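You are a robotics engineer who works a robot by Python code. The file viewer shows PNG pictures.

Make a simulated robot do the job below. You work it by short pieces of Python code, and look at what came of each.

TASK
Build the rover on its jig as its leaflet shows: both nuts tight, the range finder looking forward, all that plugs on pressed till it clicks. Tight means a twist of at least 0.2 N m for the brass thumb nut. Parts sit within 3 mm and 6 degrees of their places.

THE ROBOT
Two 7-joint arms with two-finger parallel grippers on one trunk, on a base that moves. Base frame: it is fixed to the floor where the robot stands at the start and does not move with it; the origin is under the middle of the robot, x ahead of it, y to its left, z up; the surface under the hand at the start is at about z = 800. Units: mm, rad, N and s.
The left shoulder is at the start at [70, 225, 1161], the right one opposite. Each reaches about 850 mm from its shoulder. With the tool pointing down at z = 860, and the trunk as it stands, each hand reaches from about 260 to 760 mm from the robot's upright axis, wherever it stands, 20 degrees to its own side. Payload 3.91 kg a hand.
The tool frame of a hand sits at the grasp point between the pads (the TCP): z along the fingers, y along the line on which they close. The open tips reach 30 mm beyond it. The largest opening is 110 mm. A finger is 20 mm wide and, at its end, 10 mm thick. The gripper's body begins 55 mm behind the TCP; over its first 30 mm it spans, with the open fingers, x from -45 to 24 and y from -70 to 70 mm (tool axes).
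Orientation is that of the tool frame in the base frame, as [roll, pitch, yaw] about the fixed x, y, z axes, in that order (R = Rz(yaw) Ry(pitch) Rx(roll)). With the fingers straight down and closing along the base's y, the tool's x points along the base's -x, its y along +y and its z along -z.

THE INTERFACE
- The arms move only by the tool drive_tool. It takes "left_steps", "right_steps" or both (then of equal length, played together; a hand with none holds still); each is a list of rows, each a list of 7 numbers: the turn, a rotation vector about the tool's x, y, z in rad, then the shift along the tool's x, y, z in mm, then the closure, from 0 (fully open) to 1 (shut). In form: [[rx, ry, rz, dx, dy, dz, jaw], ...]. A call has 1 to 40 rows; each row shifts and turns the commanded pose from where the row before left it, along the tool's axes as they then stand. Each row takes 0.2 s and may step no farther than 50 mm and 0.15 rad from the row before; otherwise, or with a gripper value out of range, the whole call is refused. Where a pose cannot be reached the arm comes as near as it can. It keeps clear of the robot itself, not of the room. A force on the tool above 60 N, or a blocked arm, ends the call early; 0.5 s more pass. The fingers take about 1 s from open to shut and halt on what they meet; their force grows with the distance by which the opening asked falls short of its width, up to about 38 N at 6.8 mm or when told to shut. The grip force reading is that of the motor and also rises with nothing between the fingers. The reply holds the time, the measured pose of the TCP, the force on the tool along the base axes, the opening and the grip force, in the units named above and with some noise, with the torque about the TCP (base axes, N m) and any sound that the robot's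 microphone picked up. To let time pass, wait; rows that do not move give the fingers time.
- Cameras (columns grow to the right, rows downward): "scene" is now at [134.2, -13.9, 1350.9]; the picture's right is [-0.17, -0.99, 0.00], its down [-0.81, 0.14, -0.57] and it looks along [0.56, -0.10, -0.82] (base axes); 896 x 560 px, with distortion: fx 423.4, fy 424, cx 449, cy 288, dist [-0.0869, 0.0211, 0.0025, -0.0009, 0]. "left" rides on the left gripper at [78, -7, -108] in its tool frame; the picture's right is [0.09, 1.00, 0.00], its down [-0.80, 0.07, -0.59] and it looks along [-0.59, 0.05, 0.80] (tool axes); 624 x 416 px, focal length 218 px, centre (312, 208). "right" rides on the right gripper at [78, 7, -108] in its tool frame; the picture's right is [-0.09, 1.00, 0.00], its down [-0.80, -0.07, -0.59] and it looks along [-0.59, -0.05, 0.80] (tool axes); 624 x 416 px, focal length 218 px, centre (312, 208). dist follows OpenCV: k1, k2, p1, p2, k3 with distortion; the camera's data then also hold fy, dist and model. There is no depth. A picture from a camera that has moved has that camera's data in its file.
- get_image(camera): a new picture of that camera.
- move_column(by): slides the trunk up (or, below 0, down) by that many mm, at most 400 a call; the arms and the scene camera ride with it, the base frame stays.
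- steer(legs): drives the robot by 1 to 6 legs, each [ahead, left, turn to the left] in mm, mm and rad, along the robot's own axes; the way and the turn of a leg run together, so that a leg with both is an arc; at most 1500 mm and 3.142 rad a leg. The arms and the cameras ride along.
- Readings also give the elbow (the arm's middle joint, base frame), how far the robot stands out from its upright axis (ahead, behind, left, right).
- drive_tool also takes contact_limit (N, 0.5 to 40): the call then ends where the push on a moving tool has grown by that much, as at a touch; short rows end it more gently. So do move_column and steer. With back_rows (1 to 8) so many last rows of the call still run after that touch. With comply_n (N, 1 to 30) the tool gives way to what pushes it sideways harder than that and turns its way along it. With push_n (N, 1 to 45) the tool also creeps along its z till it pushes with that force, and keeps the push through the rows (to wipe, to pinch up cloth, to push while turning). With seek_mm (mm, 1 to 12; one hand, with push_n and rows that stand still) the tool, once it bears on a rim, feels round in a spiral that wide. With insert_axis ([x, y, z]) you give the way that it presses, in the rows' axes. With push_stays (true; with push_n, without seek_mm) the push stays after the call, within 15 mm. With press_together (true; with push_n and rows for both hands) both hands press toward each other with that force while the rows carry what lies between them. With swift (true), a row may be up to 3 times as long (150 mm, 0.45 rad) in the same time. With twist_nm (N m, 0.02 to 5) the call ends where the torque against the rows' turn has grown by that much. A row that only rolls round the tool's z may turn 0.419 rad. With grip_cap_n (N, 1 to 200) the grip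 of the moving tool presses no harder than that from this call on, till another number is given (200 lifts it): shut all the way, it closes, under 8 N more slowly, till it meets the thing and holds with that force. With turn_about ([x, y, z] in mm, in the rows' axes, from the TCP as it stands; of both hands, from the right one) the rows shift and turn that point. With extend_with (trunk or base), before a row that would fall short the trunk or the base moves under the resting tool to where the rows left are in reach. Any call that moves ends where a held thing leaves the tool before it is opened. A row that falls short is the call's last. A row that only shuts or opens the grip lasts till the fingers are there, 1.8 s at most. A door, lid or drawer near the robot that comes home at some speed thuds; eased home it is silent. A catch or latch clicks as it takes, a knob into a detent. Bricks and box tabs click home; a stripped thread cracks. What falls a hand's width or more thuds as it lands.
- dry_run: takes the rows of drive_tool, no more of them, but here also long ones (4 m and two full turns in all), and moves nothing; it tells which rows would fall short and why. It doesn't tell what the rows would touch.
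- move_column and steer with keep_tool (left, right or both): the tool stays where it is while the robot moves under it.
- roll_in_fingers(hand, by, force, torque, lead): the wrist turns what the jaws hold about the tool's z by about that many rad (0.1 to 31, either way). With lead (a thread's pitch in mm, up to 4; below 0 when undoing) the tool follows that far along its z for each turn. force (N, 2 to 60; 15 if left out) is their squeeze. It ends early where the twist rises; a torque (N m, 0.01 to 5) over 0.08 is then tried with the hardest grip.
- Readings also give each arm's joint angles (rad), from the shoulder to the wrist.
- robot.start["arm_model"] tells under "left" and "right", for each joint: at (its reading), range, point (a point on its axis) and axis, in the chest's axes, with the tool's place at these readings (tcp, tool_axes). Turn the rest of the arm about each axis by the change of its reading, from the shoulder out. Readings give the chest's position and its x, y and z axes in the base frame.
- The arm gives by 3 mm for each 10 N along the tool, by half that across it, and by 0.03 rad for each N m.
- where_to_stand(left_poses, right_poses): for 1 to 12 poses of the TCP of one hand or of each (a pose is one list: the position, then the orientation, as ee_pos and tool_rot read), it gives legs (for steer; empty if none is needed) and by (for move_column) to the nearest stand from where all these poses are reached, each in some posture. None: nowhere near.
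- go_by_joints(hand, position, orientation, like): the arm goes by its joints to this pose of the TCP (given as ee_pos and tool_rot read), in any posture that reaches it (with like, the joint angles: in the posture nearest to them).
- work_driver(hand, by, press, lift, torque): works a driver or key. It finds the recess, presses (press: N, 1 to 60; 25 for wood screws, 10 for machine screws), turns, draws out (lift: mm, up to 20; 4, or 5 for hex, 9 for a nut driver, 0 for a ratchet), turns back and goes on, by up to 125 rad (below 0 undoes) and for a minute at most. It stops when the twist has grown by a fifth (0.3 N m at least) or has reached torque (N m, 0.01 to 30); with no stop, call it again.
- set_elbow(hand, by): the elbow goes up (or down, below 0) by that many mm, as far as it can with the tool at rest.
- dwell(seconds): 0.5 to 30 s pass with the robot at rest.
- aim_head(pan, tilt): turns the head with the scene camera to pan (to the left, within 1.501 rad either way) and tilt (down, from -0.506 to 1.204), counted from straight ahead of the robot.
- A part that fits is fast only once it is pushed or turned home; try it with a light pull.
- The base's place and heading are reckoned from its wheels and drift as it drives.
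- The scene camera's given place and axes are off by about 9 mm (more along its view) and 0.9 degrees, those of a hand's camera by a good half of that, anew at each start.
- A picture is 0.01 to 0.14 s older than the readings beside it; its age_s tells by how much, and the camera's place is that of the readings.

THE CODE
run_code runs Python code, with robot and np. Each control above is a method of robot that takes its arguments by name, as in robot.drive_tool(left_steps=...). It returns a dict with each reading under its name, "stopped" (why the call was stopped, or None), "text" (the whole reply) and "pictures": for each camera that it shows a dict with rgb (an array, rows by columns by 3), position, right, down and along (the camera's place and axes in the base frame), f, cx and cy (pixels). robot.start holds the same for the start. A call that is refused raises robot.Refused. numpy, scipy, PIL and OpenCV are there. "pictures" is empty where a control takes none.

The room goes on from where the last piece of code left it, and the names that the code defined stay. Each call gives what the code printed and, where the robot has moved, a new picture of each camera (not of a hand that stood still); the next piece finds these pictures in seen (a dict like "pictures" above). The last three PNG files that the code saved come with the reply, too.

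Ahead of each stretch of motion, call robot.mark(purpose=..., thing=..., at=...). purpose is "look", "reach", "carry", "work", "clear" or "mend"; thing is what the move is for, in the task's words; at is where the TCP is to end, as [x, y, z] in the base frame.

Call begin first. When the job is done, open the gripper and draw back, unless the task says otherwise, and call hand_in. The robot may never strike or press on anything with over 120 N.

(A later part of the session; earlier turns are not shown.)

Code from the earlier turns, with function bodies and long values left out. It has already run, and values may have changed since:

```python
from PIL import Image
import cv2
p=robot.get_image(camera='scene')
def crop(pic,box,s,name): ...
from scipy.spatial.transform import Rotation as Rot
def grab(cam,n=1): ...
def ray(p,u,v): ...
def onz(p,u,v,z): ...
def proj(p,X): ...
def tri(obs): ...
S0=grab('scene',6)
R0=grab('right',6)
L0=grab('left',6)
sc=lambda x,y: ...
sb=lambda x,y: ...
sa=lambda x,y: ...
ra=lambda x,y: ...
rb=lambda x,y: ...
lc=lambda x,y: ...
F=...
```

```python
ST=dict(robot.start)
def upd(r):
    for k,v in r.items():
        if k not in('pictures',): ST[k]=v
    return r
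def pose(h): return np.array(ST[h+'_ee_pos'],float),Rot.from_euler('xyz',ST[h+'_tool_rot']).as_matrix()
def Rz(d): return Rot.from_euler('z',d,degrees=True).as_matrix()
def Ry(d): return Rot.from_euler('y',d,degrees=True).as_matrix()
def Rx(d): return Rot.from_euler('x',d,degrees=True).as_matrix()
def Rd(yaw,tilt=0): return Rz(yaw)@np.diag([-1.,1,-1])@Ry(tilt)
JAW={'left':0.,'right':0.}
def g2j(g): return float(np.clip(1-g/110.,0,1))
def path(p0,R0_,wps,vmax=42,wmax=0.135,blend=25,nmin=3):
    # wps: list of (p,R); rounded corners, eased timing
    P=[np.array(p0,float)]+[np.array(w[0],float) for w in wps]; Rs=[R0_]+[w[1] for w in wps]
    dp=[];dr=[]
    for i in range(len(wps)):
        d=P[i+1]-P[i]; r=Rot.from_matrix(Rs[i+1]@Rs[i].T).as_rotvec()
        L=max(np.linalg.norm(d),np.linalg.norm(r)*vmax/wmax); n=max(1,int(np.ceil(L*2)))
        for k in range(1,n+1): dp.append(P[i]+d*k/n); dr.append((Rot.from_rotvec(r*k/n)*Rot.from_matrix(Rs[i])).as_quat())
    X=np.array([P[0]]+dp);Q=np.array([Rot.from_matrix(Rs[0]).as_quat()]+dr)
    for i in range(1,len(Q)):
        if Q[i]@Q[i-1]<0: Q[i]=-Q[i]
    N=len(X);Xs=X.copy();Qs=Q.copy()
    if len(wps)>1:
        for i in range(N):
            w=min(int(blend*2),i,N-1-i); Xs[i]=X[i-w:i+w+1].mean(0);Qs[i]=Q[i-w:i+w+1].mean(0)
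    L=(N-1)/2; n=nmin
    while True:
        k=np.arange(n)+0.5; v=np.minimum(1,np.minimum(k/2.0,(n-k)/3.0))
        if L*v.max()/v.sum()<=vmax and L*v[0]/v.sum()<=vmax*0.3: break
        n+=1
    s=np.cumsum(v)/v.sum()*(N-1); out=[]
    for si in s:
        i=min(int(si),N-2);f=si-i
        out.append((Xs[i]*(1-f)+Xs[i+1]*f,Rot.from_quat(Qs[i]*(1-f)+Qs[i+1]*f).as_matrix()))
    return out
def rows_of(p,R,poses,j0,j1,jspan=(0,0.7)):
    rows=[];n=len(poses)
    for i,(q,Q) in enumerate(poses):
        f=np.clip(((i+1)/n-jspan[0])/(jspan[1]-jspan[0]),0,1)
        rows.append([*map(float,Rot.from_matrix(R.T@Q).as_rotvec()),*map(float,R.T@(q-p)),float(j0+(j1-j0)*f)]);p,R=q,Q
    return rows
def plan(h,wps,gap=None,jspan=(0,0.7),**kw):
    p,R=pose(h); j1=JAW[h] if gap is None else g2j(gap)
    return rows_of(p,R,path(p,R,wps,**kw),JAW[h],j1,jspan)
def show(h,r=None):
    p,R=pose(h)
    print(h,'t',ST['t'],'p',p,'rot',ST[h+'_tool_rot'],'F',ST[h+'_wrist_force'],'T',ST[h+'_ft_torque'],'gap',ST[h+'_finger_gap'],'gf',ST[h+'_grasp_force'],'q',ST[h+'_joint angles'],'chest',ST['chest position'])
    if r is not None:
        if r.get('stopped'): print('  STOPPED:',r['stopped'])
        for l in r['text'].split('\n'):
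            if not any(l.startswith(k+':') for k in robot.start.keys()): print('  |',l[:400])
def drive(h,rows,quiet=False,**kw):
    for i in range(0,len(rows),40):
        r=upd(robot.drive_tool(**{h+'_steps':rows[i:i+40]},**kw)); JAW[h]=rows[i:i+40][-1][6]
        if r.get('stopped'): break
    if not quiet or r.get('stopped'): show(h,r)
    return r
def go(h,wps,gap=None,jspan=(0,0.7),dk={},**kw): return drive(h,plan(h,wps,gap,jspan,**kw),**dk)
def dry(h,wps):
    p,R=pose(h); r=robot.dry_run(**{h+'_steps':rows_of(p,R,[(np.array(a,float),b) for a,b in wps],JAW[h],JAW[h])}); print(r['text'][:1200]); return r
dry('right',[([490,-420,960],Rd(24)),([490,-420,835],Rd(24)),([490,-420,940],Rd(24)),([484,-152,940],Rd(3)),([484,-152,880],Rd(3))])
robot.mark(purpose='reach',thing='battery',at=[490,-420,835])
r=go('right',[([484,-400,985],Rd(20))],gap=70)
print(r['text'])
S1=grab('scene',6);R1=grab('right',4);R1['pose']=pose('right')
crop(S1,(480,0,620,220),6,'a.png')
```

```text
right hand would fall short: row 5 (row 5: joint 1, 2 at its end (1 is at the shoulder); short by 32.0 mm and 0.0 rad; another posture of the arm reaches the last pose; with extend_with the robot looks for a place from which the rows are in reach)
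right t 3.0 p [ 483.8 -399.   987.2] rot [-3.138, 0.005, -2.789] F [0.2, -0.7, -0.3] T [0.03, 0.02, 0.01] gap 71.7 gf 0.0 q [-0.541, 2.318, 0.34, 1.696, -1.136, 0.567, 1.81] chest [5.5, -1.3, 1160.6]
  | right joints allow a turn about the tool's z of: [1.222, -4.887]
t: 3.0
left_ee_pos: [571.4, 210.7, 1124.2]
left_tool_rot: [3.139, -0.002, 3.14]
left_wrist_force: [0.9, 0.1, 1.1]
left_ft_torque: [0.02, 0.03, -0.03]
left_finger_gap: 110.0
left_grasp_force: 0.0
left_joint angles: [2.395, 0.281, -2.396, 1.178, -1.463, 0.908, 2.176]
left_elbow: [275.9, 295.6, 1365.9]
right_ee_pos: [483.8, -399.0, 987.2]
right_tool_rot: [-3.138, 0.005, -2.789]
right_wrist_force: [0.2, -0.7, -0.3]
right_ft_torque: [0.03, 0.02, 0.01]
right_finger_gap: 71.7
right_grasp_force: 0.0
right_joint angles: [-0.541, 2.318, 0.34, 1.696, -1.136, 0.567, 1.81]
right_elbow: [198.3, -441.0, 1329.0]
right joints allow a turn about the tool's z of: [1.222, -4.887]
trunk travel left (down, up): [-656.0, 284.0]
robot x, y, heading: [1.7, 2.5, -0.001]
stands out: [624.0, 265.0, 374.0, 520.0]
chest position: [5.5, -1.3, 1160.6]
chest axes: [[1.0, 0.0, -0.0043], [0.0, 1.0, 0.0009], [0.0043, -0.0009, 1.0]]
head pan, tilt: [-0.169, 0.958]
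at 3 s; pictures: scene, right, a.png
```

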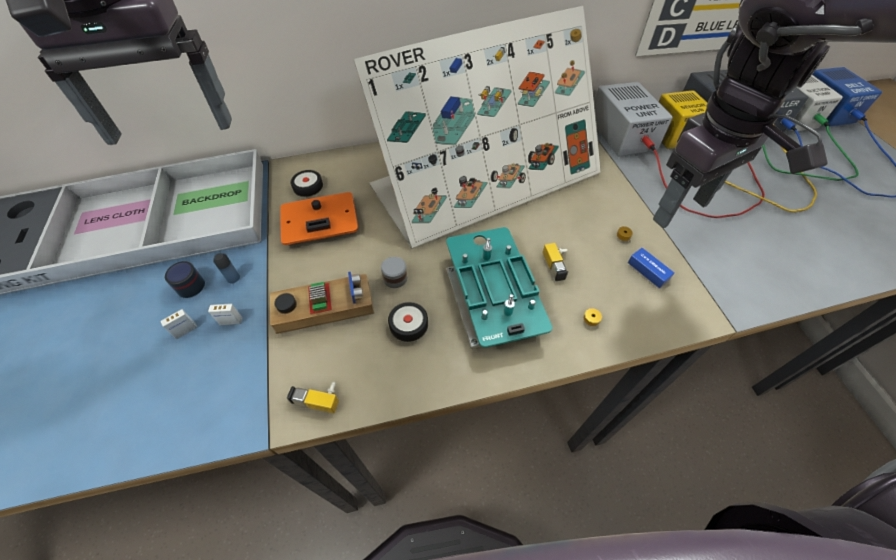

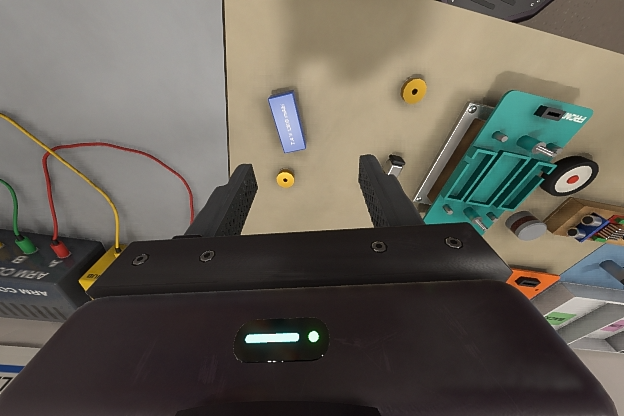

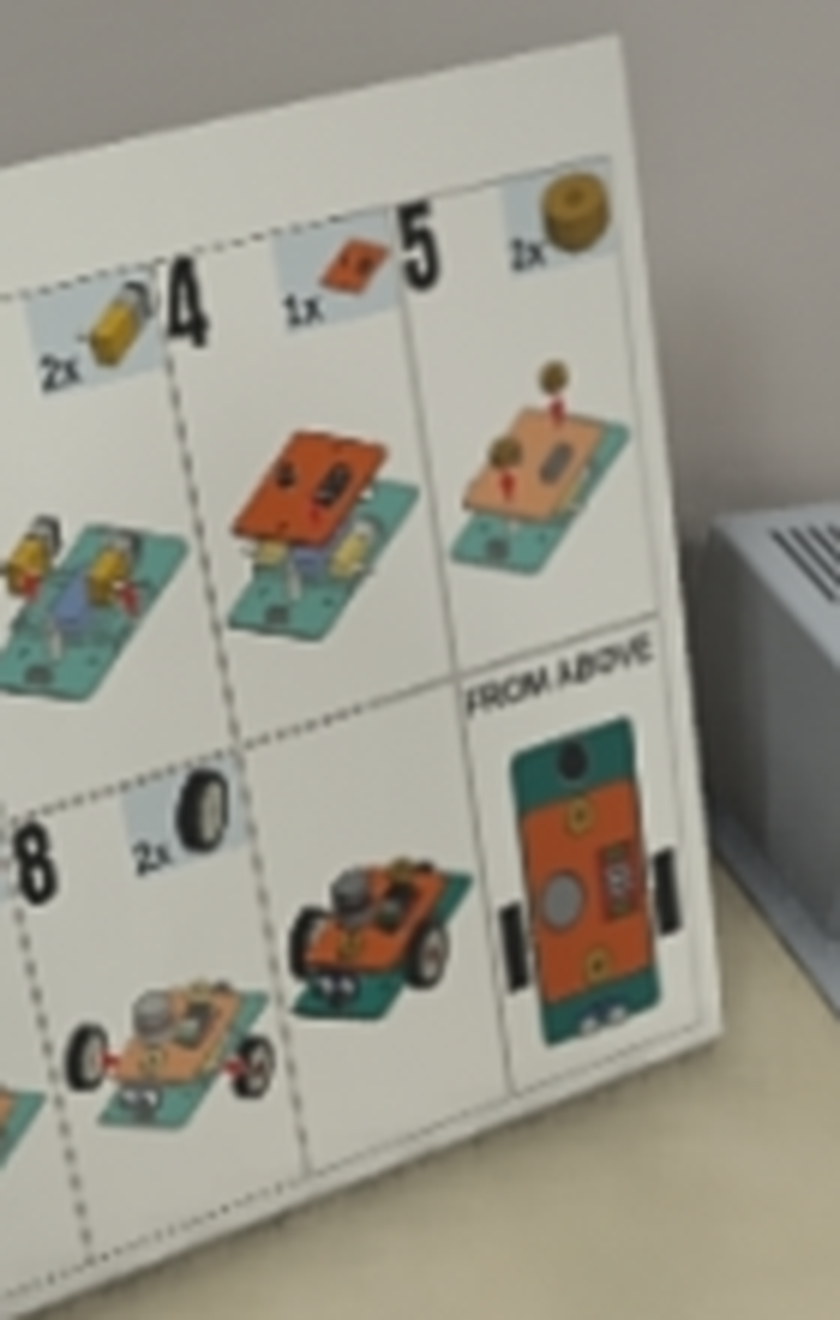

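```python
from scipy.optimize import least_squares
AM=robot.start['arm_model']
def rodr(a,t):
    K=np.array([[0,-a[2],a[1]],[a[2],0,-a[0]],[-a[1],a[0],0]]);return np.eye(3)+np.sin(t)*K+(1-np.cos(t))*K@K
AMn={h:dict(at=np.array(m['at']),rg=np.array(m['range']),pt=np.array(m['point']),ax=np.array(m['axis'])/np.linalg.norm(m['axis'],axis=1)[:,None],tcp=np.array(m['tcp']),R=Rot.from_matrix(np.array(m['tool_axes']).T).as_matrix()) for h,m in AM.items()}
def fk(h,q,full=False):
    m=AMn[h];R=np.eye(3);t=np.zeros(3);pts=[];axs=[]
    for i in range(7):
        pts.append(R@m['pt'][i]+t);axs.append(R@m['ax'][i])
        Ri=rodr(m['ax'][i],q[i]-m['at'][i]);t=t+R@(m['pt'][i]-Ri@m['pt'][i]);R=R@Ri
    p=R@m['tcp']+t
    return (p,R@m['R'],np.array(pts),np.array(axs)) if full else (p,R@m['R'])
def ik(h,p,R,q0,chest,it=150):
    m=AMn[h];q=np.array(q0,float);p=np.array(p,float)-chest;lo,hi=m['rg'].T
    for k in range(it):
        a,A,pts,axs=fk(h,q,True)
        e=np.r_[(p-a)/300,Rot.from_matrix(R@A.T).as_rotvec()]
        J=np.vstack([np.cross(axs,a-pts).T/300,axs.T])
        g=np.exp(-(q-lo)/0.15)-np.exp(-(hi-q)/0.15)
        Ji=J.T@np.linalg.inv(J@J.T+1e-3*np.eye(6))
        dq=Ji@e+(np.eye(7)-Ji@J)@g*(0.15 if k<it-15 else 0)
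        dq*=min(1,0.25/np.abs(dq).max()); q=np.clip(q+dq,lo,hi)
    return q,np.linalg.norm(e[:3])*300+np.linalg.norm(e[3:])*300,np.minimum(q-lo,hi-q).min(),pts[3]+chest
T={'right':[('bat',[490,-420,835],Rd(24)),('batP',[484,-152,880],Rd(3)),('mot-87',[540,-268,835],Rd(-87)),('motP93',[482,-116,880],Rd(93)),('mot0',[540,-268,835],Rd(0)),('motP183',[482,-116,880],Rd(183)),('nutA',[418,-290,830],Rd(0)),('nutB',[576,-415,830],Rd(0)),('studF',[430,-154,900],Rd(0)),('studF90',[430,-154,900],Rd(90)),('studR',[538,-150,900],Rd(0)),('wh1',[462,-14,830],Rd(90)),('wh1t',[462,-14,830],Rd(90,30)),('whP',[465,-240,865],Rd(93,-60)),('whP90',[465,-240,855],Rd(93,-90))],
'left':[('mot',[365,130,835],Rd(-20)),('motP',[486,-188,880],Rd(-87)),('deck',[708,124,835],Rd(5)),('deckP',[484,-152,900],Rd(93)),('deck-85',[708,124,835],Rd(-85)),('deckP3',[484,-152,900],Rd(3)),('deck-175',[708,124,835],Rd(-175)),('deckP-87',[484,-152,900],Rd(-87)),('rf',[520,60,860],Rd(5)),('rfP',[397,-157,885],Rd(-87)),('casP',[575,-146,880],Rd(-40)),('wh2',[822,150,830],Rd(0)),('wh2t',[822,150,830],Rd(0,30)),('wh2t90',[822,150,830],Rd(-90,30)),('wh1t',[462,-14,830],Rd(-87,30)),('whP',[455,-65,865],Rd(-87,-60)),('whP90',[455,-65,855],Rd(-87,-90))]}
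for dz in (0,-100,-200):
    print('dz',dz)
    for h in T:
        for n,p,R in T[h]:
            q0=np.array(ST[h+'_joint angles']); yaw=np.degrees(np.arctan2(-R[0,1],R[1,1])); 
            if h=='right' and yaw<-120: yaw+=360
            q0[6]=np.clip(q0[6]+np.radians(yaw if h=='left' else -(yaw-20)),-2.9,2.9)
            q,e,mg,el=ik(h,p,R,q0,np.array([5,0,1160.5+dz]))
            print(' ',h,n,'err %.1f mg %.2f'%(e,mg),q.round(2),el.round(0))
```

```text
59.]
  right wh1 err 276.0 mg 0.00 [-1.15  2.57  1.04  1.74 -1.04  0.19  1.49] [ 312. -374. 1259.]
  right wh1t err 474.3 mg 0.00 [-1.15  2.57  1.08  1.61 -1.47  0.2   1.62] [ 312. -373. 1260.]
  right whP err 0.0 mg 0.04 [-1.11  2.22  0.21  1.61  0.39  0.98  1.2 ] [ 244. -461. 1226.]
  right whP90 err 381.3 mg 0.00 [-1.15  2.19  0.41  1.34  1.47  1.05  1.89] [ 243. -464. 1219.]
  left mot err 0.0 mg 0.32 [ 1.85  0.61 -2.12  2.14 -1.13 -0.    2.68] [ 318.  384. 1222.]
  left motP err 124.8 mg 0.00 [ 1.81 -0.4  -2.18  0.79 -1.15  0.65  1.47] [ 335.   93. 1214.]
  left deck err 268.9 mg 0.00 [ 1.54 -0.18 -2.57  0.25 -0.41  1.27  3.  ] [ 363.  162. 1137.]
  left deckP err 262.7 mg 0.00 [ 1.31 -0.4   0.18  0.1  -1.47 -1.81  3.  ] [ 344.  111. 1109.]
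  left deck-85 err 271.6 mg 0.00 [ 1.54 -0.17 -2.57  0.25 -0.4   1.27  1.45] [ 363.  162. 1137.]
  left deckP3 err 0.0 mg 0.02 [ 1.76 -0.38 -1.91  0.89 -1.36  0.4   2.91] [ 337.   95. 1206.]
  left deck-175 err 271.9 mg 0.00 [ 1.54 -0.17 -2.57  0.25 -0.39  1.27 -0.12] [ 363.  163. 1137.]
  left deckP-87 err 1.2 mg 0.00 [ 1.87 -0.4  -2.08  0.98 -1.18  0.58  1.48] [ 330.   92. 1233.]
  left rf err 0.0 mg 0.17 [ 1.76  0.26 -1.99  1.43 -1.23  0.24  2.83] [ 361.  284. 1211.]
  left rfP err 0.0 mg 0.08 [ 1.89 -0.32 -1.95  1.35 -1.16  0.4   1.75] [ 337.  113. 1241.]
  left casP err 141.9 mg 0.00 [ 1.77 -0.4  -2.57  0.57 -0.76  1.04  2.42] [ 340.   98. 1199.]
  left wh2 err 349.5 mg 0.00 [ 1.57 -0.04 -2.57  0.28 -0.01  1.19  3.  ] [ 363.  179. 1113.]
  left wh2t err 423.5 mg 0.00 [ 1.57 -0.03 -2.57  0.28 -0.    1.67  3.  ] [ 364.  184. 1111.]
  left wh2t90 err 606.6 mg 0.00 [ 1.56 -0.26 -2.57  0.03 -0.01  1.56  1.75] [ 363.  161. 1176.]
  left wh1t err 48.9 mg 0.00 [ 1.73 -0.4  -2.34  0.99 -1.47  0.52  1.35] [ 339.   95. 1192.]
  left whP err 0.0 mg 0.71 [ 1.37  0.67 -1.86  1.79 -0.26  0.23  1.14] [ 311.  397. 1107.]
  left whP90 err 0.0 mg 0.74 [ 1.04  0.65 -1.82  1.57  0.28  0.6   1.06] [ 283.  392. 1030.]
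dz -100
  right bat err 0.0 mg 0.29 [-0.71  2.28  0.36  1.61 -1.07  0.5   1.7 ] [ 215. -448. 1202.]
  right batP err 10.7 mg 0.00 [-0.99  2.57  1.06  1.77 -1.3   0.44  2.67] [ 293. -373. 1197.]
  right mot-87 err 341.2 mg 0.00 [-1.15  2.41  1.29  1.48 -1.47  0.15  3.  ] [ 288. -410. 1153.]
  right motP93 err 47.8 mg 0.00 [-1.09  2.57  1.2   1.73 -1.38  0.4   1.14] [ 305. -372. 1177.]
  right mot0 err 0.0 mg 0.05 [-0.99  2.51  0.77  1.55 -1.14  0.47  2.41] [ 287. -389. 1188.]
  right motP183 err 47.9 mg 0.00 [-1.09  2.57  1.2   1.73 -1.38  0.4  -0.43] [ 305. -372. 1177.]
  right nutA err 0.0 mg 0.31 [-0.66  2.25  0.53  2.07 -1.09  0.34  2.55] [ 204. -451. 1207.]
  right nutB err 0.0 mg 0.07 [-1.01  2.5   0.5   1.19 -1.06  0.66  2.05] [ 287. -397. 1177.]
  right studF err 0.0 mg 0.06 [-0.84  2.51  1.03  2.   -1.27  0.49  2.86] [ 264. -389. 1222.]
  right studF90 err 0.0 mg 0.05 [-0.81  2.52  1.    2.01 -1.23  0.51  1.3 ] [ 261. -386. 1228.]
  right studR err 71.3 mg 0.00 [-1.1   2.57  1.18  1.47 -1.45  0.43  2.52] [ 306. -373. 1175.]
  right wh1 err 208.9 mg 0.00 [-1.15  2.57  1.25  1.73 -1.29  0.3   1.44] [ 312. -372. 1163.]
  right wh1t err 413.2 mg 0.00 [-1.15  2.57  1.13  1.58 -1.47  0.33  1.52] [ 312. -373. 1161.]
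  right whP err 0.0 mg 0.38 [-0.77  2.03  0.31  1.76 -0.14  1.06  1.05] [ 179. -491. 1148.]
  right whP90 err 195.9 mg 0.00 [-1.15  2.16  0.38  1.4   1.47  1.07  2.06] [ 236. -470. 1115.]
  left mot err 0.0 mg 0.24 [ 2.2   0.63 -2.11  2.24 -1.15  0.3   2.76] [ 280.  387. 1202.]
  left motP err 108.7 mg 0.00 [ 2.15 -0.4  -2.27  0.94 -0.94  0.97  1.68] [ 302.   94. 1200.]
  left deck err 241.7 mg 0.00 [ 1.79 -0.18 -2.57  0.43 -0.64  1.31  2.82] [ 360.  161. 1108.]
  left deckP err 377.5 mg 0.00 [ 1.74 -0.4  -0.71  0.09 -1.47 -0.92  3.  ] [ 334.   96. 1123.]
  left deck-85 err 241.7 mg 0.00 [ 1.79 -0.18 -2.57  0.43 -0.64  1.31  1.25] [ 360.  161. 1108.]
  left deckP3 err 3.3 mg 0.00 [ 2.05 -0.4  -1.98  0.92 -1.36  0.72  2.93] [ 312.   91. 1179.]
  left deck-175 err 241.9 mg 0.00 [ 1.79 -0.18 -2.57  0.43 -0.64  1.31 -0.32] [ 360.  161. 1108.]
  left deckP-87 err 8.0 mg 0.00 [ 2.18 -0.4  -2.16  1.05 -1.08  0.89  1.57] [ 297.   93. 1207.]
  left rf err 0.0 mg 0.13 [ 2.04  0.24 -2.05  1.49 -1.25  0.48  2.87] [ 338.  281. 1186.]
  left rfP err 0.0 mg 0.10 [ 2.21 -0.3  -1.95  1.41 -1.08  0.7   1.82] [ 299.  118. 1224.]
  left casP err 117.1 mg 0.00 [ 2.03 -0.4  -2.57  0.68 -0.65  1.21  2.53] [ 321.   98. 1168.]
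  left wh2 err 349.8 mg 0.00 [ 1.71 -0.04 -2.57  0.28 -0.01  1.33  3.  ] [ 367.  178. 1053.]
  left wh2t err 414.0 mg 0.00 [ 1.68 -0.03 -2.57  0.28 -0.    1.79  3.  ] [ 367.  184. 1045.]
  left wh2t90 err 596.0 mg 0.00 [ 1.71 -0.27 -2.57  0.07 -0.    1.66  1.7 ] [ 357.  158. 1119.]
  left wh1t err 42.6 mg 0.00 [ 2.06 -0.4  -2.32  1.16 -1.47  0.76  1.32] [ 315.   95. 1176.]
  left whP err 0.0 mg 0.58 [ 1.57  0.74 -1.78  1.93 -0.37  0.25  1.34] [ 306.  412. 1057.]
  left whP90 err 0.0 mg 0.70 [ 1.21  0.77 -1.78  1.82  0.2   0.48  1.17] [283. 421. 977.]
dz -200
  right bat err 0.0 mg 0.18 [-0.51  2.39  0.31  1.56 -1.21  0.7   1.62] [ 194. -425. 1148.]
  right batP err 35.2 mg 0.00 [-0.82  2.57  1.11  1.67 -1.47  0.64  2.55] [ 265. -373. 1135.]
  right mot-87 err 308.8 mg 0.00 [-1.11  2.45  1.31  1.43 -1.47  0.27  3.  ] [ 289. -402. 1067.]
  right motP93 err 72.8 mg 0.00 [-0.87  2.57  1.19  1.65 -1.47  0.62  1.05] [ 274. -372. 1125.]
  right mot0 err 0.0 mg 0.00 [-0.81  2.56  0.77  1.49 -1.31  0.64  2.31] [ 266. -377. 1131.]
  right motP183 err 73.0 mg 0.00 [-0.87  2.57  1.19  1.64 -1.47  0.62 -0.52] [ 274. -372. 1125.]
  right nutA err 0.0 mg 0.22 [-0.38  2.34  0.5   2.05 -1.19  0.61  2.51] [ 165. -433. 1156.]
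  right nutB err 2.3 mg 0.00 [-0.87  2.57  0.49  1.09 -1.28  0.8   1.89] [ 277. -380. 1114.]
  right studF err 4.5 mg 0.00 [-0.6   2.57  1.01  1.9  -1.36  0.76  2.75] [ 224. -374. 1172.]
  right studF90 err 5.8 mg 0.00 [-0.59  2.57  1.01  1.9  -1.36  0.76  1.18] [ 223. -374. 1173.]
  right studR err 120.7 mg 0.00 [-0.85  2.57  1.06  1.38 -1.47  0.68  2.42] [ 272. -373. 1127.]
  right wh1 err 192.3 mg 0.00 [-1.09  2.57  1.39  1.67 -1.47  0.46  1.37] [ 303. -372. 1081.]
  right wh1t err 397.3 mg 0.00 [-0.93  2.57  1.12  1.57 -1.47  0.56  1.38] [ 285. -373. 1111.]
  right whP err 0.0 mg 0.55 [-0.6   1.92  0.53  1.78 -0.57  1.14  1.  ] [ 147. -503. 1045.]
  right whP90 err 0.0 mg 0.02 [-1.13  1.96  0.48  1.6   1.09  1.21  2.01] [ 189. -498.  998.]
  left mot err 0.0 mg 0.26 [ 2.52  0.62 -2.1   2.22 -1.18  0.64  2.74] [ 226.  386. 1161.]
  left motP err 99.4 mg 0.00 [ 2.44 -0.4  -2.41  0.99 -0.49  1.27  2.02] [ 255.   96. 1159.]
  left deck err 285.3 mg 0.00 [ 2.   -0.17 -2.57  0.52 -0.53  1.47  2.91] [ 343.  163. 1070.]
  left deckP err 1736.2 mg 0.00 [ 2.97  2.57  2.57  0.03 -1.47 -2.01  3.  ] [ 43. 379. 704.]
  left deck-85 err 285.5 mg 0.00 [ 2.01 -0.17 -2.57  0.53 -0.53  1.46  1.34] [ 343.  164. 1071.]
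  left deckP3 err 58.0 mg 0.00 [ 2.37 -0.4  -2.23  0.91 -1.18  1.19  3.  ] [ 266.   94. 1147.]
  left deck-175 err 285.7 mg 0.00 [ 2.01 -0.17 -2.57  0.53 -0.53  1.46 -0.23] [ 343.  164. 1071.]
  left deckP-87 err 26.9 mg 0.00 [ 2.49 -0.4  -2.34  1.08 -0.7   1.25  1.82] [ 245.   95. 1168.]
  left rf err 0.0 mg 0.16 [ 2.31  0.17 -2.15  1.45 -1.25  0.77  2.84] [ 298.  261. 1154.]
  left rfP err 0.0 mg 0.10 [ 2.5  -0.3  -1.99  1.36 -0.99  1.01  1.83] [ 244.  119. 1181.]
  left casP err 108.3 mg 0.00 [ 2.21 -0.4  -2.57  0.65 -0.36  1.44  2.76] [ 298.   98. 1111.]
  left wh2 err 353.9 mg 0.00 [ 1.84 -0.04 -2.57  0.28 -0.01  1.47  3.  ] [365. 179. 992.]
  left wh2t err 410.6 mg 0.00 [ 1.8  -0.03 -2.57  0.28 -0.    1.89  3.  ] [367. 183. 980.]
  left wh2t90 err 593.0 mg 0.00 [ 1.93 -0.19 -2.57  0.28  0.01  1.68  1.64] [ 352.  136. 1015.]
  left wh1t err 75.3 mg 0.00 [ 2.36 -0.4  -2.41  1.19 -1.47  1.07  1.17] [ 270.   96. 1144.]
  left whP err 0.0 mg 0.54 [ 1.75  0.76 -1.67  1.97 -0.49  0.33  1.53] [ 298.  418. 1000.]
  left whP90 err 0.0 mg 0.55 [ 1.38  0.85 -1.68  1.97  0.1   0.41  1.34] [279. 438. 919.]
at 3 s; pictures: none, as the robot has not moved
```

```python
def P6(p,R): return [*map(float,p),*map(float,Rot.from_matrix(R).as_euler('xyz'))]
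TT={h:{n:(p,R) for n,p,R in T[h]} for h in T}
for ls,rs in [(['deck-85'],[]),(['wh2'],[]),(['deck-85','deckP3','motP','casP','mot'],[]),([],['bat','batP','motP93','studR','nutB']),(['deck-85','deckP3','motP','casP','mot'],['bat','batP','motP93','studR','nutB','nutA'])]:
    kw={}
    if ls: kw['left_poses']=[P6(*TT['left'][n]) for n in ls]
    if rs: kw['right_poses']=[P6(*TT['right'][n]) for n in rs]
    print(ls,rs,robot.where_to_stand(**kw)['text'])
for t in (-15,-30,-45):
    print(t,Rd(0,t)[:,2],robot.where_to_stand(left_poses=[P6([822,150,830],Rd(0,t))])['text'])
crop(S1,(330,470,580,560),4,'a.png');crop(R1,(420,0,624,80),5,'b.png')
for z in (0,200,300,400): print(z,onz(S1,404,524,z),onz(S1,463,516,z),onz(R1,515,22,z))
for u,v in [(350,511),(380,503),(578,450),(600,445)]: print(onz(S1,u,v,0))
```

```text
['deck-85'] [] legs: [[150.0, -75.0, 0.0]]
by: 0.0
['wh2'] [] legs: [[225.0, -150.0, 0.0]]
by: -100.0
['deck-85', 'deckP3', 'motP', 'casP', 'mot'] [] legs: [[150.0, -75.0, 0.0]]
by: 100.0
[] ['bat', 'batP', 'motP93', 'studR', 'nutB'] legs: [[75.0, 0.0, 0.0]]
by: 0.0
['deck-85', 'deckP3', 'motP', 'casP', 'mot'] ['bat', 'batP', 'motP93', 'studR', 'nutB', 'nutA'] legs: [[225.0, -150.0, 0.0]]
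by: 100.0
-15 [ 0.259  0.    -0.966] legs: [[225.0, -150.0, 0.0]]
by: 0.0
-30 [ 0.5    0.    -0.866] legs: [[150.0, -75.0, 0.0]]
by: 0.0
-45 [ 0.707  0.    -0.707] legs: [[150.0, -75.0, 0.0]]
by: 0.0
0 [277.604  90.853   0.   ] [269.98  -78.891   0.   ] [142.44  308.597   0.   ]
200 [256.389  75.227 200.   ] [249.895 -69.388 200.   ] [190.949 175.501 200.   ]
300 [245.782  67.414 300.   ] [239.852 -64.637 300.   ] [215.204 108.954 300.   ]
400 [235.175  59.601 400.   ] [229.809 -59.885 400.   ] [239.458  42.406 400.   ]
[336.435 241.749   0.   ]
[344.273 153.642   0.   ]
[ 388.907 -466.654    0.   ]
[ 390.43  -540.634    0.   ]
at 3 s; pictures: scene, a.png, b.png
```

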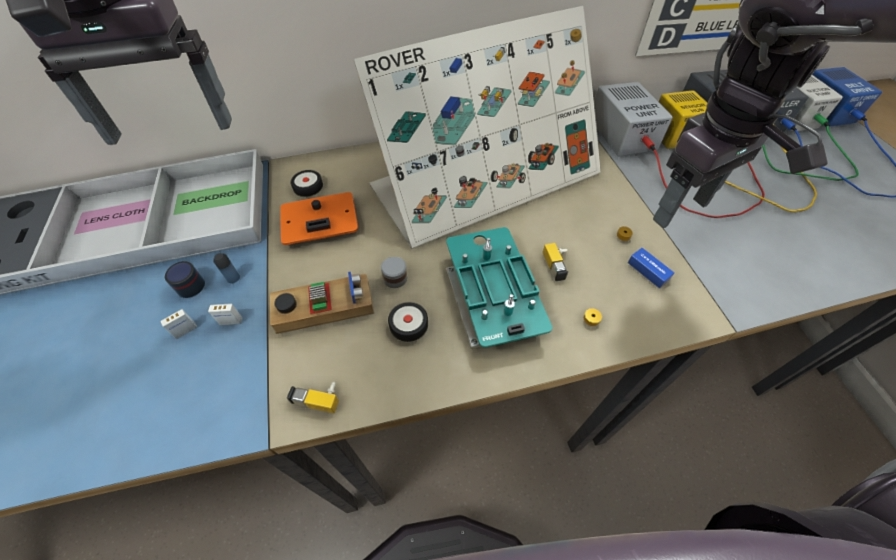

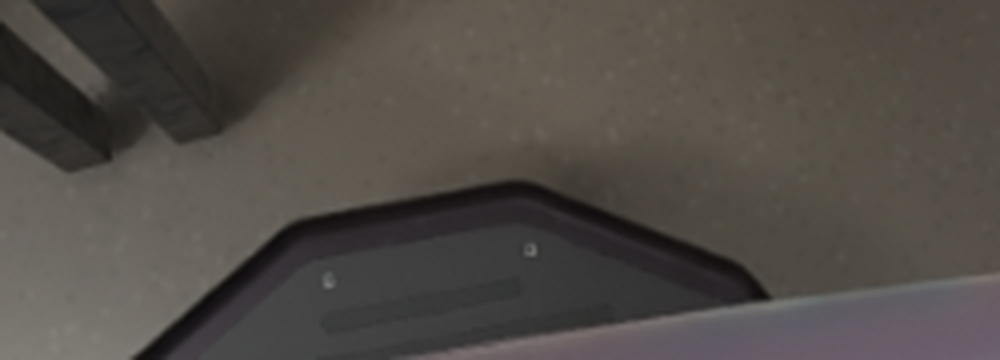

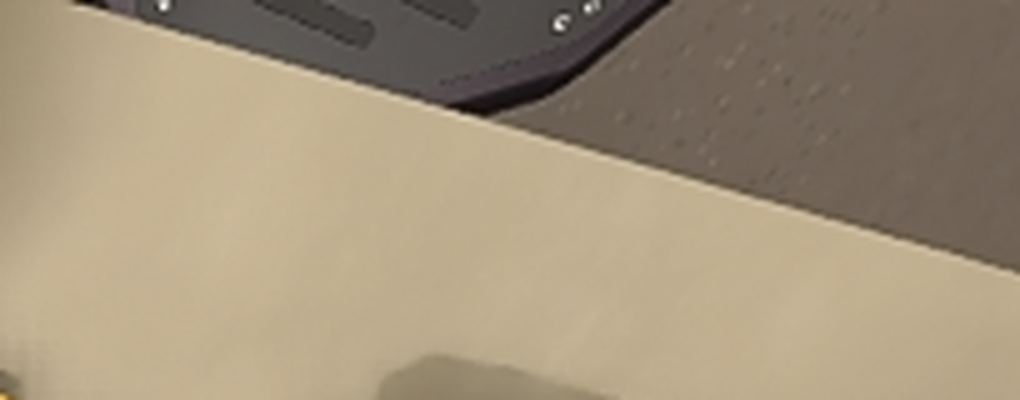

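```python
T={'right':[('bat',[490,-420,835],24,0),('batP',[484,-152,880],3,0),('batPu',[484,-152,960],3,0),('mot0',[540,-268,835],0,0),('motP183',[482,-116,880],183,0),('mot-87',[540,-268,835],-87,0),('nutA',[418,-290,830],45,0),('nutB',[576,-415,830],45,0),('studF',[430,-154,900],90,0),('studR',[538,-150,900],90,0),('wh1',[462,-14,830],60,-30),('whP',[465,-240,865],273,60),('whPb',[465,-240,865],93,-60)],
'left':[('mot',[365,130,835],-20,0),('motP',[486,-188,880],-87,0),('deck-85',[708,124,835],-85,0),('deck-85u',[708,124,930],-85,0),('deckP3',[484,-152,900],3,0),('rf',[520,60,860],5,0),('rfP',[397,-157,885],-87,0),('casP',[575,-146,880],-40,0),('wh2t',[810,150,820],0,-30),('wh2t45',[805,150,820],0,-45),('whP',[455,-65,865],-267,60)]}
def test(bx,by,dz,names=None):
    s=''
    for h in T:
        s+='\n   '
        for n,p,yaw,tl in T[h]:
            if names and n not in names: continue
            q0=np.array([-0.7,2.3,0.6,1.7,-1.1,0.4,2.4]) if h=='right' else np.array([1.85,0.3,-2.1,1.7,-1.1,0.3,2.7])
            q0[6]=np.clip(q0[6]+np.radians(yaw if h=='left' else -yaw),-2.9,2.9)
            q,e,mg,el=ik(h,p,Rd(yaw,tl),q0,np.array([5+bx,by,1160.5+dz]),it=60)
            s+=' %s:%s'%(n,'%.2f'%mg if e<3 else 'X%d'%e)
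    print(bx,by,dz,s)
for bx,by in [(150,-75),(175,-100),(200,-125),(225,-150)]:
    for dz in (-80,0,60): test(bx,by,dz)
```

```text
150 -75 -80 
    bat:0.22 batP:X76 batPu:X57 mot0:0.13 motP183:X86 mot-87:X448 nutA:X81 nutB:0.36 studF:X17 studR:X42 wh1:X168 whP:0.21 whPb:0.21
    mot:X202 motP:0.26 deck-85:0.30 deck-85u:0.24 deckP3:X167 rf:X35 rfP:0.33 casP:0.35 wh2t:0.51 wh2t45:0.51 whP:0.05
150 -75 0 
    bat:0.31 batP:X98 batPu:X76 mot0:0.08 motP183:X138 mot-87:X517 nutA:0.00 nutB:0.28 studF:X54 studR:X72 wh1:X258 whP:0.32 whPb:0.32
    mot:X95 motP:0.22 deck-85:0.35 deck-85u:0.29 deckP3:X153 rf:X19 rfP:0.25 casP:0.34 wh2t:0.51 wh2t45:0.49 whP:0.20
150 -75 60 
    bat:0.29 batP:X140 batPu:X90 mot0:X18 motP183:X199 mot-87:X583 nutA:0.02 nutB:0.11 studF:X118 studR:X127 wh1:X340 whP:0.01 whPb:0.01
    mot:0.02 motP:0.20 deck-85:0.41 deck-85u:0.33 deckP3:X126 rf:0.01 rfP:0.21 casP:0.32 wh2t:0.50 wh2t45:0.48 whP:0.35
175 -100 -80 
    bat:0.11 batP:X118 batPu:X97 mot0:0.01 motP183:X132 mot-87:X489 nutA:X137 nutB:0.38 studF:X64 studR:X73 wh1:X242 whP:0.10 whPb:0.10
    mot:X258 motP:0.33 deck-85:0.29 deck-85u:0.23 deckP3:X194 rf:X38 rfP:0.30 casP:0.38 wh2t:0.50 wh2t45:0.50 whP:X31
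175 -100 0 
    bat:0.20 batP:X149 batPu:X118 mot0:0.03 motP183:X186 mot-87:X556 nutA:X43 nutB:0.29 studF:X114 studR:X110 wh1:X327 whP:0.23 whPb:0.23
    mot:X144 motP:0.28 deck-85:0.35 deck-85u:0.28 deckP3:X180 rf:X20 rfP:0.28 casP:0.38 wh2t:0.50 wh2t45:0.48 whP:0.13
175 -100 60 
    bat:0.27 batP:X192 batPu:X139 mot0:X48 motP183:X245 mot-87:X616 nutA:X24 nutB:0.12 studF:X177 studR:X164 wh1:X403 whP:X12 whPb:X13
    mot:X23 motP:0.26 deck-85:0.41 deck-85u:0.32 deckP3:X154 rf:0.02 rfP:0.24 casP:0.38 wh2t:0.50 wh2t45:0.47 whP:0.28
200 -125 -80 
    bat:X3 batP:X160 batPu:X138 mot0:X32 motP183:X181 mot-87:X533 nutA:X184 nutB:0.29 studF:X119 studR:X111 wh1:X321 whP:0.01 whPb:0.01
    mot:X344 motP:0.40 deck-85:0.27 deck-85u:0.20 deckP3:X218 rf:X35 rfP:0.17 casP:0.34 wh2t:0.49 wh2t45:0.50 whP:X97
200 -125 0 
    bat:0.10 batP:X197 batPu:X160 mot0:X38 motP183:X236 mot-87:X595 nutA:X78 nutB:0.29 studF:X176 studR:X152 wh1:X405 whP:0.15 whPb:0.15
    mot:X181 motP:0.34 deck-85:0.33 deck-85u:0.25 deckP3:X205 rf:X16 rfP:0.22 casP:0.38 wh2t:0.50 wh2t45:0.48 whP:0.07
200 -125 60 
    bat:0.21 batP:X243 batPu:X186 mot0:X87 motP183:X295 mot-87:X641 nutA:X101 nutB:0.12 studF:X238 studR:X205 wh1:X476 whP:X46 whPb:X47
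    mot:X54 motP:0.31 deck-85:0.40 deck-85u:0.30 deckP3:X179 rf:0.04 rfP:0.26 casP:0.38 wh2t:0.49 wh2t45:0.47 whP:0.23
225 -150 -80 
    bat:X76 batP:X203 batPu:X185 mot0:X86 motP183:X232 mot-87:X578 nutA:X215 nutB:0.18 studF:X175 studR:X155 wh1:X406 whP:X60 whPb:X60
    mot:X348 motP:0.31 deck-85:0.24 deck-85u:0.16 deckP3:X240 rf:X27 rfP:0.05 casP:0.30 wh2t:0.49 wh2t45:0.49 whP:X149
225 -150 0 
    bat:0.00 batP:X243 batPu:X203 mot0:X98 motP183:X289 mot-87:X625 nutA:X156 nutB:0.27 studF:X238 studR:X198 wh1:X499 whP:0.07 whPb:0.07
    mot:X212 motP:0.36 deck-85:0.31 deck-85u:0.22 deckP3:X228 rf:X4 rfP:0.10 casP:0.33 wh2t:0.49 wh2t45:0.48 whP:0.02
225 -150 60 
    bat:0.12 batP:X289 batPu:X231 mot0:X145 motP183:X346 mot-87:X669 nutA:X188 nutB:0.10 studF:X300 studR:X250 wh1:X584 whP:X88 whPb:X89
    mot:X73 motP:0.35 deck-85:0.39 deck-85u:0.28 deckP3:X202 rf:0.09 rfP:0.20 casP:0.38 wh2t:0.49 wh2t45:0.47 whP:0.19
at 3 s; pictures: none, as the robot has not moved
```

```python
rng=np.random.default_rng(0)
for i in range(10):
    lo,hi=AMn['right']['rg'].T
    q,e,mg,el=ik('right',[484,-152,880],Rd(183),rng.uniform(lo,hi),np.array([155,-75,1160.5]),it=120)
    if e<3: print(q.round(2),round(mg,2),el.round())
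T={'right':[('bat',[490,-420,835],24,0),('batP',[484,-152,880],3,0),('batP183',[484,-152,880],183,0),('mot90',[540,-268,835],93,0),('motP273',[482,-116,880],273,0),('nutA',[418,-290,830],180,0),('nutB',[576,-415,830],180,0),('studF',[430,-154,900],180,0),('studR',[538,-150,900],180,0),('wh1',[462,-14,830],60,-30),('wh1b',[462,-14,830],273,-30),('wh1c',[462,-14,830],273,0),('whP',[465,-240,865],273,60),('whP45',[465,-240,865],273,45),('whP75',[465,-240,865],273,75)],
'left':[('mot',[365,130,835],-110,0),('motP',[486,-188,880],-177,0),('deck-85',[708,124,835],-85,0),('deck-175',[708,124,835],-175,0),('deckP-87',[484,-152,900],-87,0),('rf',[520,60,860],-85,0),('cas',[512,166,860],-85,0),('rfP',[397,-157,885],-177,0),('casP',[575,-146,880],-87,0),('wh2t',[810,150,820],0,-30),('wh2t45',[805,150,820],0,-45),('whP',[455,-65,865],-267,60),('whP45',[455,-65,865],-267,45)]}
def test(bx,by,dz,names=None):
    s=''
    for h in T:
        s+='\n   '
        for n,p,yaw,tl in T[h]:
            if names and n not in names: continue
            q0=np.array([1.85,0.3,-2.1,1.7,-1.1,0.3,2.7])
            q0[6]=np.clip(q0[6]+np.radians(yaw if h=='left' else -yaw),-2.9,2.9)
            q,e,mg,el=ik(h,p,Rd(yaw,tl),q0,np.array([5+bx,by,1160.5+dz]),it=60)
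            s+=' %s:%s'%(n,'%.2f'%mg if e<3 else 'X%d'%e)
    print(bx,by,dz,s)
for bx,by in [(100,-50),(125,-50),(125,-85),(150,-75),(150,-110)]:
    for dz in (0,50): test(bx,by,dz)
```

```text
[ 2.12  0.37 -2.18  2.24 -0.96  0.18  0.14] 0.27 [ 469. -393. 1301.]
[ 2.04  0.42 -2.1   2.23 -1.05  0.15  0.12] 0.28 [ 475. -405. 1280.]
[ 2.04  0.41 -2.11  2.23 -1.05  0.15  0.12] 0.28 [ 475. -405. 1281.]
100 -50 0 
    bat:0.18 batP:0.00 batP183:0.38 mot90:0.33 motP273:0.40 nutA:0.18 nutB:0.28 studF:0.20 studR:0.37 wh1:0.36 wh1b:X31 wh1c:0.41 whP:0.49 whP45:0.41 whP75:0.52
    mot:0.01 motP:0.15 deck-85:0.34 deck-175:0.34 deckP-87:0.26 rf:0.38 cas:0.30 rfP:0.22 casP:0.21 wh2t:0.51 wh2t45:0.50 whP:0.35 whP45:0.32
100 -50 50 
    bat:0.31 batP:0.05 batP183:0.39 mot90:0.38 motP273:0.41 nutA:0.28 nutB:0.36 studF:0.26 studR:0.39 wh1:0.46 wh1b:X41 wh1c:0.41 whP:0.44 whP45:0.49 whP75:0.51
    mot:0.13 motP:0.13 deck-85:0.38 deck-175:0.38 deckP-87:0.25 rf:0.40 cas:0.35 rfP:0.20 casP:0.20 wh2t:0.51 wh2t45:0.49 whP:0.47 whP45:0.42
125 -50 0 
    bat:0.15 batP:X16 batP183:0.32 mot90:0.32 motP273:0.37 nutA:0.10 nutB:0.26 studF:0.12 studR:0.38 wh1:0.30 wh1b:X29 wh1c:0.41 whP:0.43 whP45:0.33 whP75:0.48
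    mot:X39 motP:0.15 deck-85:0.35 deck-175:0.35 deckP-87:0.26 rf:0.38 cas:0.29 rfP:0.20 casP:0.24 wh2t:0.51 wh2t45:0.50 whP:0.28 whP45:0.25
125 -50 50 
    bat:0.29 batP:0.00 batP183:0.39 mot90:0.38 motP273:0.41 nutA:0.20 nutB:0.35 studF:0.19 studR:0.39 wh1:0.40 wh1b:X39 wh1c:0.40 whP:0.40 whP45:0.42 whP75:0.45
    mot:0.06 motP:0.14 deck-85:0.39 deck-175:0.39 deckP-87:0.25 rf:0.40 cas:0.34 rfP:0.18 casP:0.23 wh2t:0.51 wh2t45:0.49 whP:0.40 whP45:0.35
125 -85 0 
    bat:0.18 batP:X31 batP183:0.38 mot90:0.35 motP273:0.41 nutA:0.10 nutB:0.27 studF:0.19 studR:0.39 wh1:0.38 wh1b:X94 wh1c:0.32 whP:0.39 whP45:0.29 whP75:0.50
    mot:X48 motP:0.25 deck-85:0.35 deck-175:0.35 deckP-87:0.37 rf:0.36 cas:0.25 rfP:0.30 casP:0.34 wh2t:0.51 wh2t45:0.49 whP:0.26 whP45:0.22
125 -85 50 
    bat:0.30 batP:X15 batP183:0.41 mot90:0.39 motP273:0.42 nutA:0.20 nutB:0.36 studF:0.25 studR:0.40 wh1:0.47 wh1b:X106 wh1c:0.31 whP:0.47 whP45:0.39 whP75:0.50
    mot:0.05 motP:0.24 deck-85:0.39 deck-175:0.39 deckP-87:0.35 rf:0.38 cas:0.31 rfP:0.27 casP:0.33 wh2t:0.50 wh2t45:0.49 whP:0.38 whP45:0.31
150 -75 0 
    bat:0.14 batP:X51 batP183:0.28 mot90:0.33 motP273:0.34 nutA:0.02 nutB:0.25 studF:0.09 studR:0.39 wh1:0.30 wh1b:X74 wh1c:0.34 whP:0.33 whP45:0.23 whP75:0.45
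    mot:X96 motP:0.22 deck-85:0.35 deck-175:0.35 deckP-87:0.33 rf:0.35 cas:0.24 rfP:0.25 casP:0.33 wh2t:0.51 wh2t45:0.49 whP:0.20 whP45:0.15
150 -75 50 
    bat:0.29 batP:X30 batP183:0.35 mot90:0.38 motP273:0.41 nutA:0.13 nutB:0.35 studF:0.16 studR:0.40 wh1:0.39 wh1b:X86 wh1c:0.33 whP:0.41 whP45:0.33 whP75:0.44
    mot:X4 motP:0.20 deck-85:0.40 deck-175:0.40 deckP-87:0.31 rf:0.38 cas:0.30 rfP:0.22 casP:0.32 wh2t:0.50 wh2t45:0.48 whP:0.32 whP45:0.26
150 -110 0 
    bat:0.18 batP:X76 batP183:0.35 mot90:0.36 motP273:0.42 nutA:0.03 nutB:0.27 studF:0.17 studR:0.41 wh1:0.39 wh1b:X141 wh1c:0.24 whP:0.29 whP45:0.20 whP75:0.41
    mot:X94 motP:0.32 deck-85:0.34 deck-175:0.34 deckP-87:0.42 rf:0.32 cas:0.20 rfP:0.35 casP:0.40 wh2t:0.50 wh2t45:0.49 whP:0.19 whP45:0.13
150 -110 50 
    bat:0.30 batP:X51 batP183:0.41 mot90:0.39 motP273:0.42 nutA:0.15 nutB:0.36 studF:0.23 studR:0.41 wh1:0.48 wh1b:X154 wh1c:0.23 whP:0.41 whP45:0.30 whP75:0.48
    mot:X5 motP:0.30 deck-85:0.39 deck-175:0.39 deckP-87:0.41 rf:0.36 cas:0.28 rfP:0.31 casP:0.40 wh2t:0.50 wh2t45:0.48 whP:0.31 whP45:0.23
at 3 s; pictures: none, as the robot has not moved
```

```python
R0['pose']=(np.array(robot.start['right_ee_pos']),Rot.from_euler('xyz',robot.start['right_tool_rot']).as_matrix())
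L0['pose']=(np.array(robot.start['left_ee_pos']),Rot.from_euler('xyz',robot.start['left_tool_rot']).as_matrix())
def snap(cam,n=4):
    p=grab(cam,n)
    if cam!='scene': p['pose']=pose(cam)
    p['cam']=cam
    return p
robot.mark(purpose='reach',thing='battery',at=[490,-420,835])
r=upd(robot.move_column(by=50)); show('right',r)
r=upd(robot.steer(legs=[[105,-70,0]])); show('right',r); show('left'); print(ST['robot x, y, heading'])
R2=snap('right');L2=snap('left');S2=snap('scene')
Image.fromarray(R2['rgb']).save('a.png')
pp=P6([490,-415,945],Rd(204))
try:
    r=upd(robot.go_by_joints(hand='right',position=pp[:3],orientation=pp[3:],like=[2.0,0.7,-2.1,1.9,-1.05,0.3,-0.6])); show('right',r)
except robot.Refused as e: print('refused',e)
R3=snap('right');S3=snap('scene')
```

```text
right t 4.2 p [ 485.3 -399.2 1035.8] rot [-3.14, 0.004, -2.792] F [-0.1, -0.8, 0.2] T [-0.02, -0.03, -0.02] gap 71.7 gf 0.1 q [-0.545, 2.316, 0.342, 1.696, -1.138, 0.565, 1.812] chest [6.0, -1.8, 1211.7]
right t 6.2 p [ 588.4 -471.1 1036.4] rot [3.141, 0.002, -2.792] F [0.0, 0.1, 0.7] T [0.0, 0.01, 0.02] gap 71.7 gf 0.1 q [-0.543, 2.318, 0.34, 1.695, -1.14, 0.571, 1.808] chest [109.9, -73.6, 1210.8]
left t 6.2 p [ 676.9  139.4 1174.8] rot [3.139, -0.002, 3.14] F [-0.1, 0.4, -0.9] T [-0.02, -0.03, 0.02] gap 110.0 gf 0.1 q [2.395, 0.283, -2.393, 1.18, -1.466, 0.906, 2.175] chest [109.9, -73.6, 1210.8]
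[101.1, -73.6, 0.003]
right t 12.0 p [ 490.3 -414.4  944.9] rot [3.139, 0.001, 0.422] F [1.1, 0.3, -0.4] T [-0.01, -0.01, -0.01] gap 71.7 gf 0.0 q [2.238, 1.295, -2.321, 2.103, -1.396, 0.091, -1.241] chest [111.3, -74.0, 1211.4]
at 12 s; pictures: scene, right, left, a.png
```

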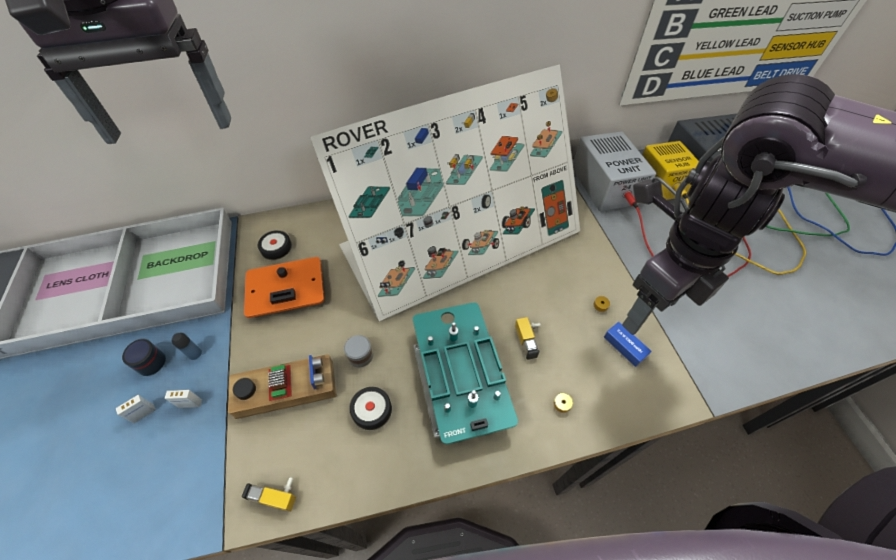

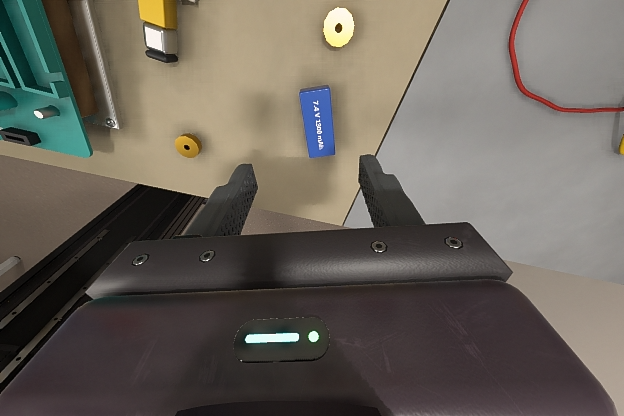

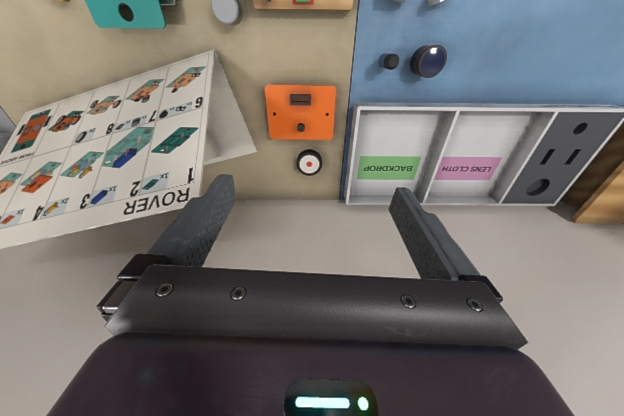

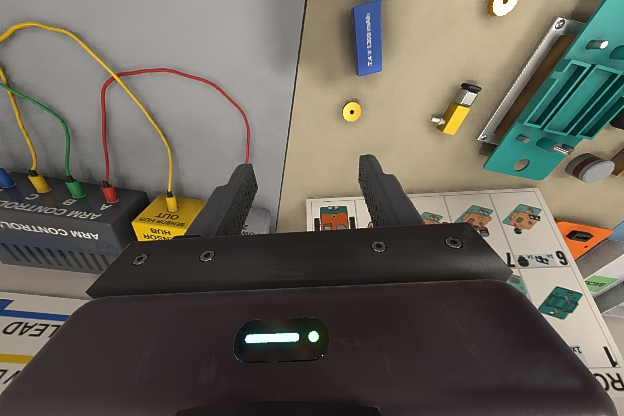

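```python
from PIL import ImageDraw
for n,c in [('S0','scene'),('S1','scene'),('R0','right'),('R1','right'),('L0','left')]: globals()[n]['cam']=c; globals()[n]['old']=True
def zoom(pic,u,v,w,h,s):
    # continuous coords: pixel i covers [i,i+1]
    M=np.array([[1/s,0,u-0.5+0.5/s],[0,1/s,v-0.5+0.5/s]])
    return Image.fromarray(cv2.warpAffine(pic['rgb'],M,(int(w*s),int(h*s)),flags=cv2.INTER_CUBIC|cv2.WARP_INVERSE_MAP))
def patches(lst,name,w=16,s=10,cols=8):
    W=w*s;im=Image.new('RGB',(cols*(W+4),((len(lst)-1)//cols+1)*(W+4)))
    for i,(lab,pic,u,v) in enumerate(lst):
        z=zoom(pic,u-w/2,v-w/2,w,w,s);d=ImageDraw.Draw(z)
        for a,b in((-14,-4),(4,14)):
            d.line([W/2+a,W/2,W/2+b,W/2],fill=(255,0,255));d.line([W/2,W/2+a,W/2,W/2+b],fill=(255,0,255))
        d.rectangle([0,0,W,11],fill=(0,0,0));d.text((2,0),lab,fill=(255,255,255));im.paste(z,((i%cols)*(W+4),(i//cols)*(W+4)))
    im.save(name)
def blob(pic,u,v,r,mode='dark'):
    im=pic['rgb'].astype(float)
    f={'dark':-im.mean(2),'red':im[...,0]-im[...,1],'bright':im.min(2)}[mode]
    for it in range(4):
        yy,xx=np.mgrid[0:im.shape[0],0:im.shape[1]]+0.5
        m=(xx-u)**2+(yy-v)**2<=r*r; a=f[m]; th=(np.percentile(a,25)+a.max())/2; w=np.clip((a-th)/(a.max()-th)*1.0+0.5,0,1)
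        u,v=(xx[m]@w)/w.sum(),(yy[m]@w)/w.sum()
    return u,v
OBS={}
def add(n,pn,u,v,r=None,mode='dark'):
    if r: u,v=blob(globals()[pn],u,v,r,mode)
    OBS[(n,pn)]=(u,v)
for pn,u,v,r in [('S0',594,315.4,3.5),('S3',563.5,402,3.5),('R0',270.6,76,4),('R1',414.5,91.5,5),('R3',186.5,147,5)]: add('nutA',pn,u,v,r)
for pn,u,v,r in [('S0',625.8,231.8,3),('S3',602,301.5,3),('R0',228.8,164.2,3),('R1',285,180,4),('R2',351.5,112.5,4),('R3',338.5,27,8)]: add('nutB',pn,u,v,r)
for pn,u,v,r in [('S0',408.5,318.2,8),('S3',370.5,406,8),('R0',431.8,87.4,7),('L0',157,9.2,9),('R1',574,179,7)]: add('wh1',pn,u,v,r,'red')
for pn,u,v,r in [('S0',306,179.2,5),('S3',273.5,241,5),('L0',275.7,212.2,5),('L2',309,163,5)]: add('wh2',pn,u,v,r,'red')
for pn,u,v,r in [('S0',480.4,240,9),('S3',447.5,318,9),('R0',355.8,158.8,8),('L0',84.7,92,11),('L2',125.5,12.5,12),('R2',522,165.5,11)]: add('hole',pn,u,v,r,'red')
for pn,u,v,r in [('S0',288.5,221.8,3.5),('S3',254.5,291,3.5),('R0',489.2,193.4,3),('L0',288.2,171,3.5),('L2',327,113,3)]: add('dhL',pn,u,v,r)
for pn,u,v,r in [('S0',347.2,210.8,3.5),('S3',314.5,279.5,3.5),('L0',237.2,170.5,3),('L2',274,112.5,3)]: add('dhR',pn,u,v,r)
for pn,cs in {'S0':[(642.2,247.6),(674.4,273),(664.4,282),(632,255.8)],'S3':[(619,322.5),(651.5,349.5),(640,359.5),(608,331.5)],'R0':[(217.6,146),(190.2,116.2),(200.8,106.6),(227.4,137.8)],'R1':[(284.5,153),(268.5,98),(292.5,93),(305.5,148.5)],'R2':[(360,76),(354,8),(381,1),(382,71)],'R3':[(329.5,86),(335,155),(309.5,157.5),(301,90)]}.items():
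    for i,c in enumerate(cs): add('bat%d'%i,pn,*c)
patches([(k[0]+' '+k[1],globals()[k[1]],*v) for k,v in OBS.items()],'a.png')
```

```text
at 12 s; pictures: a.png
```

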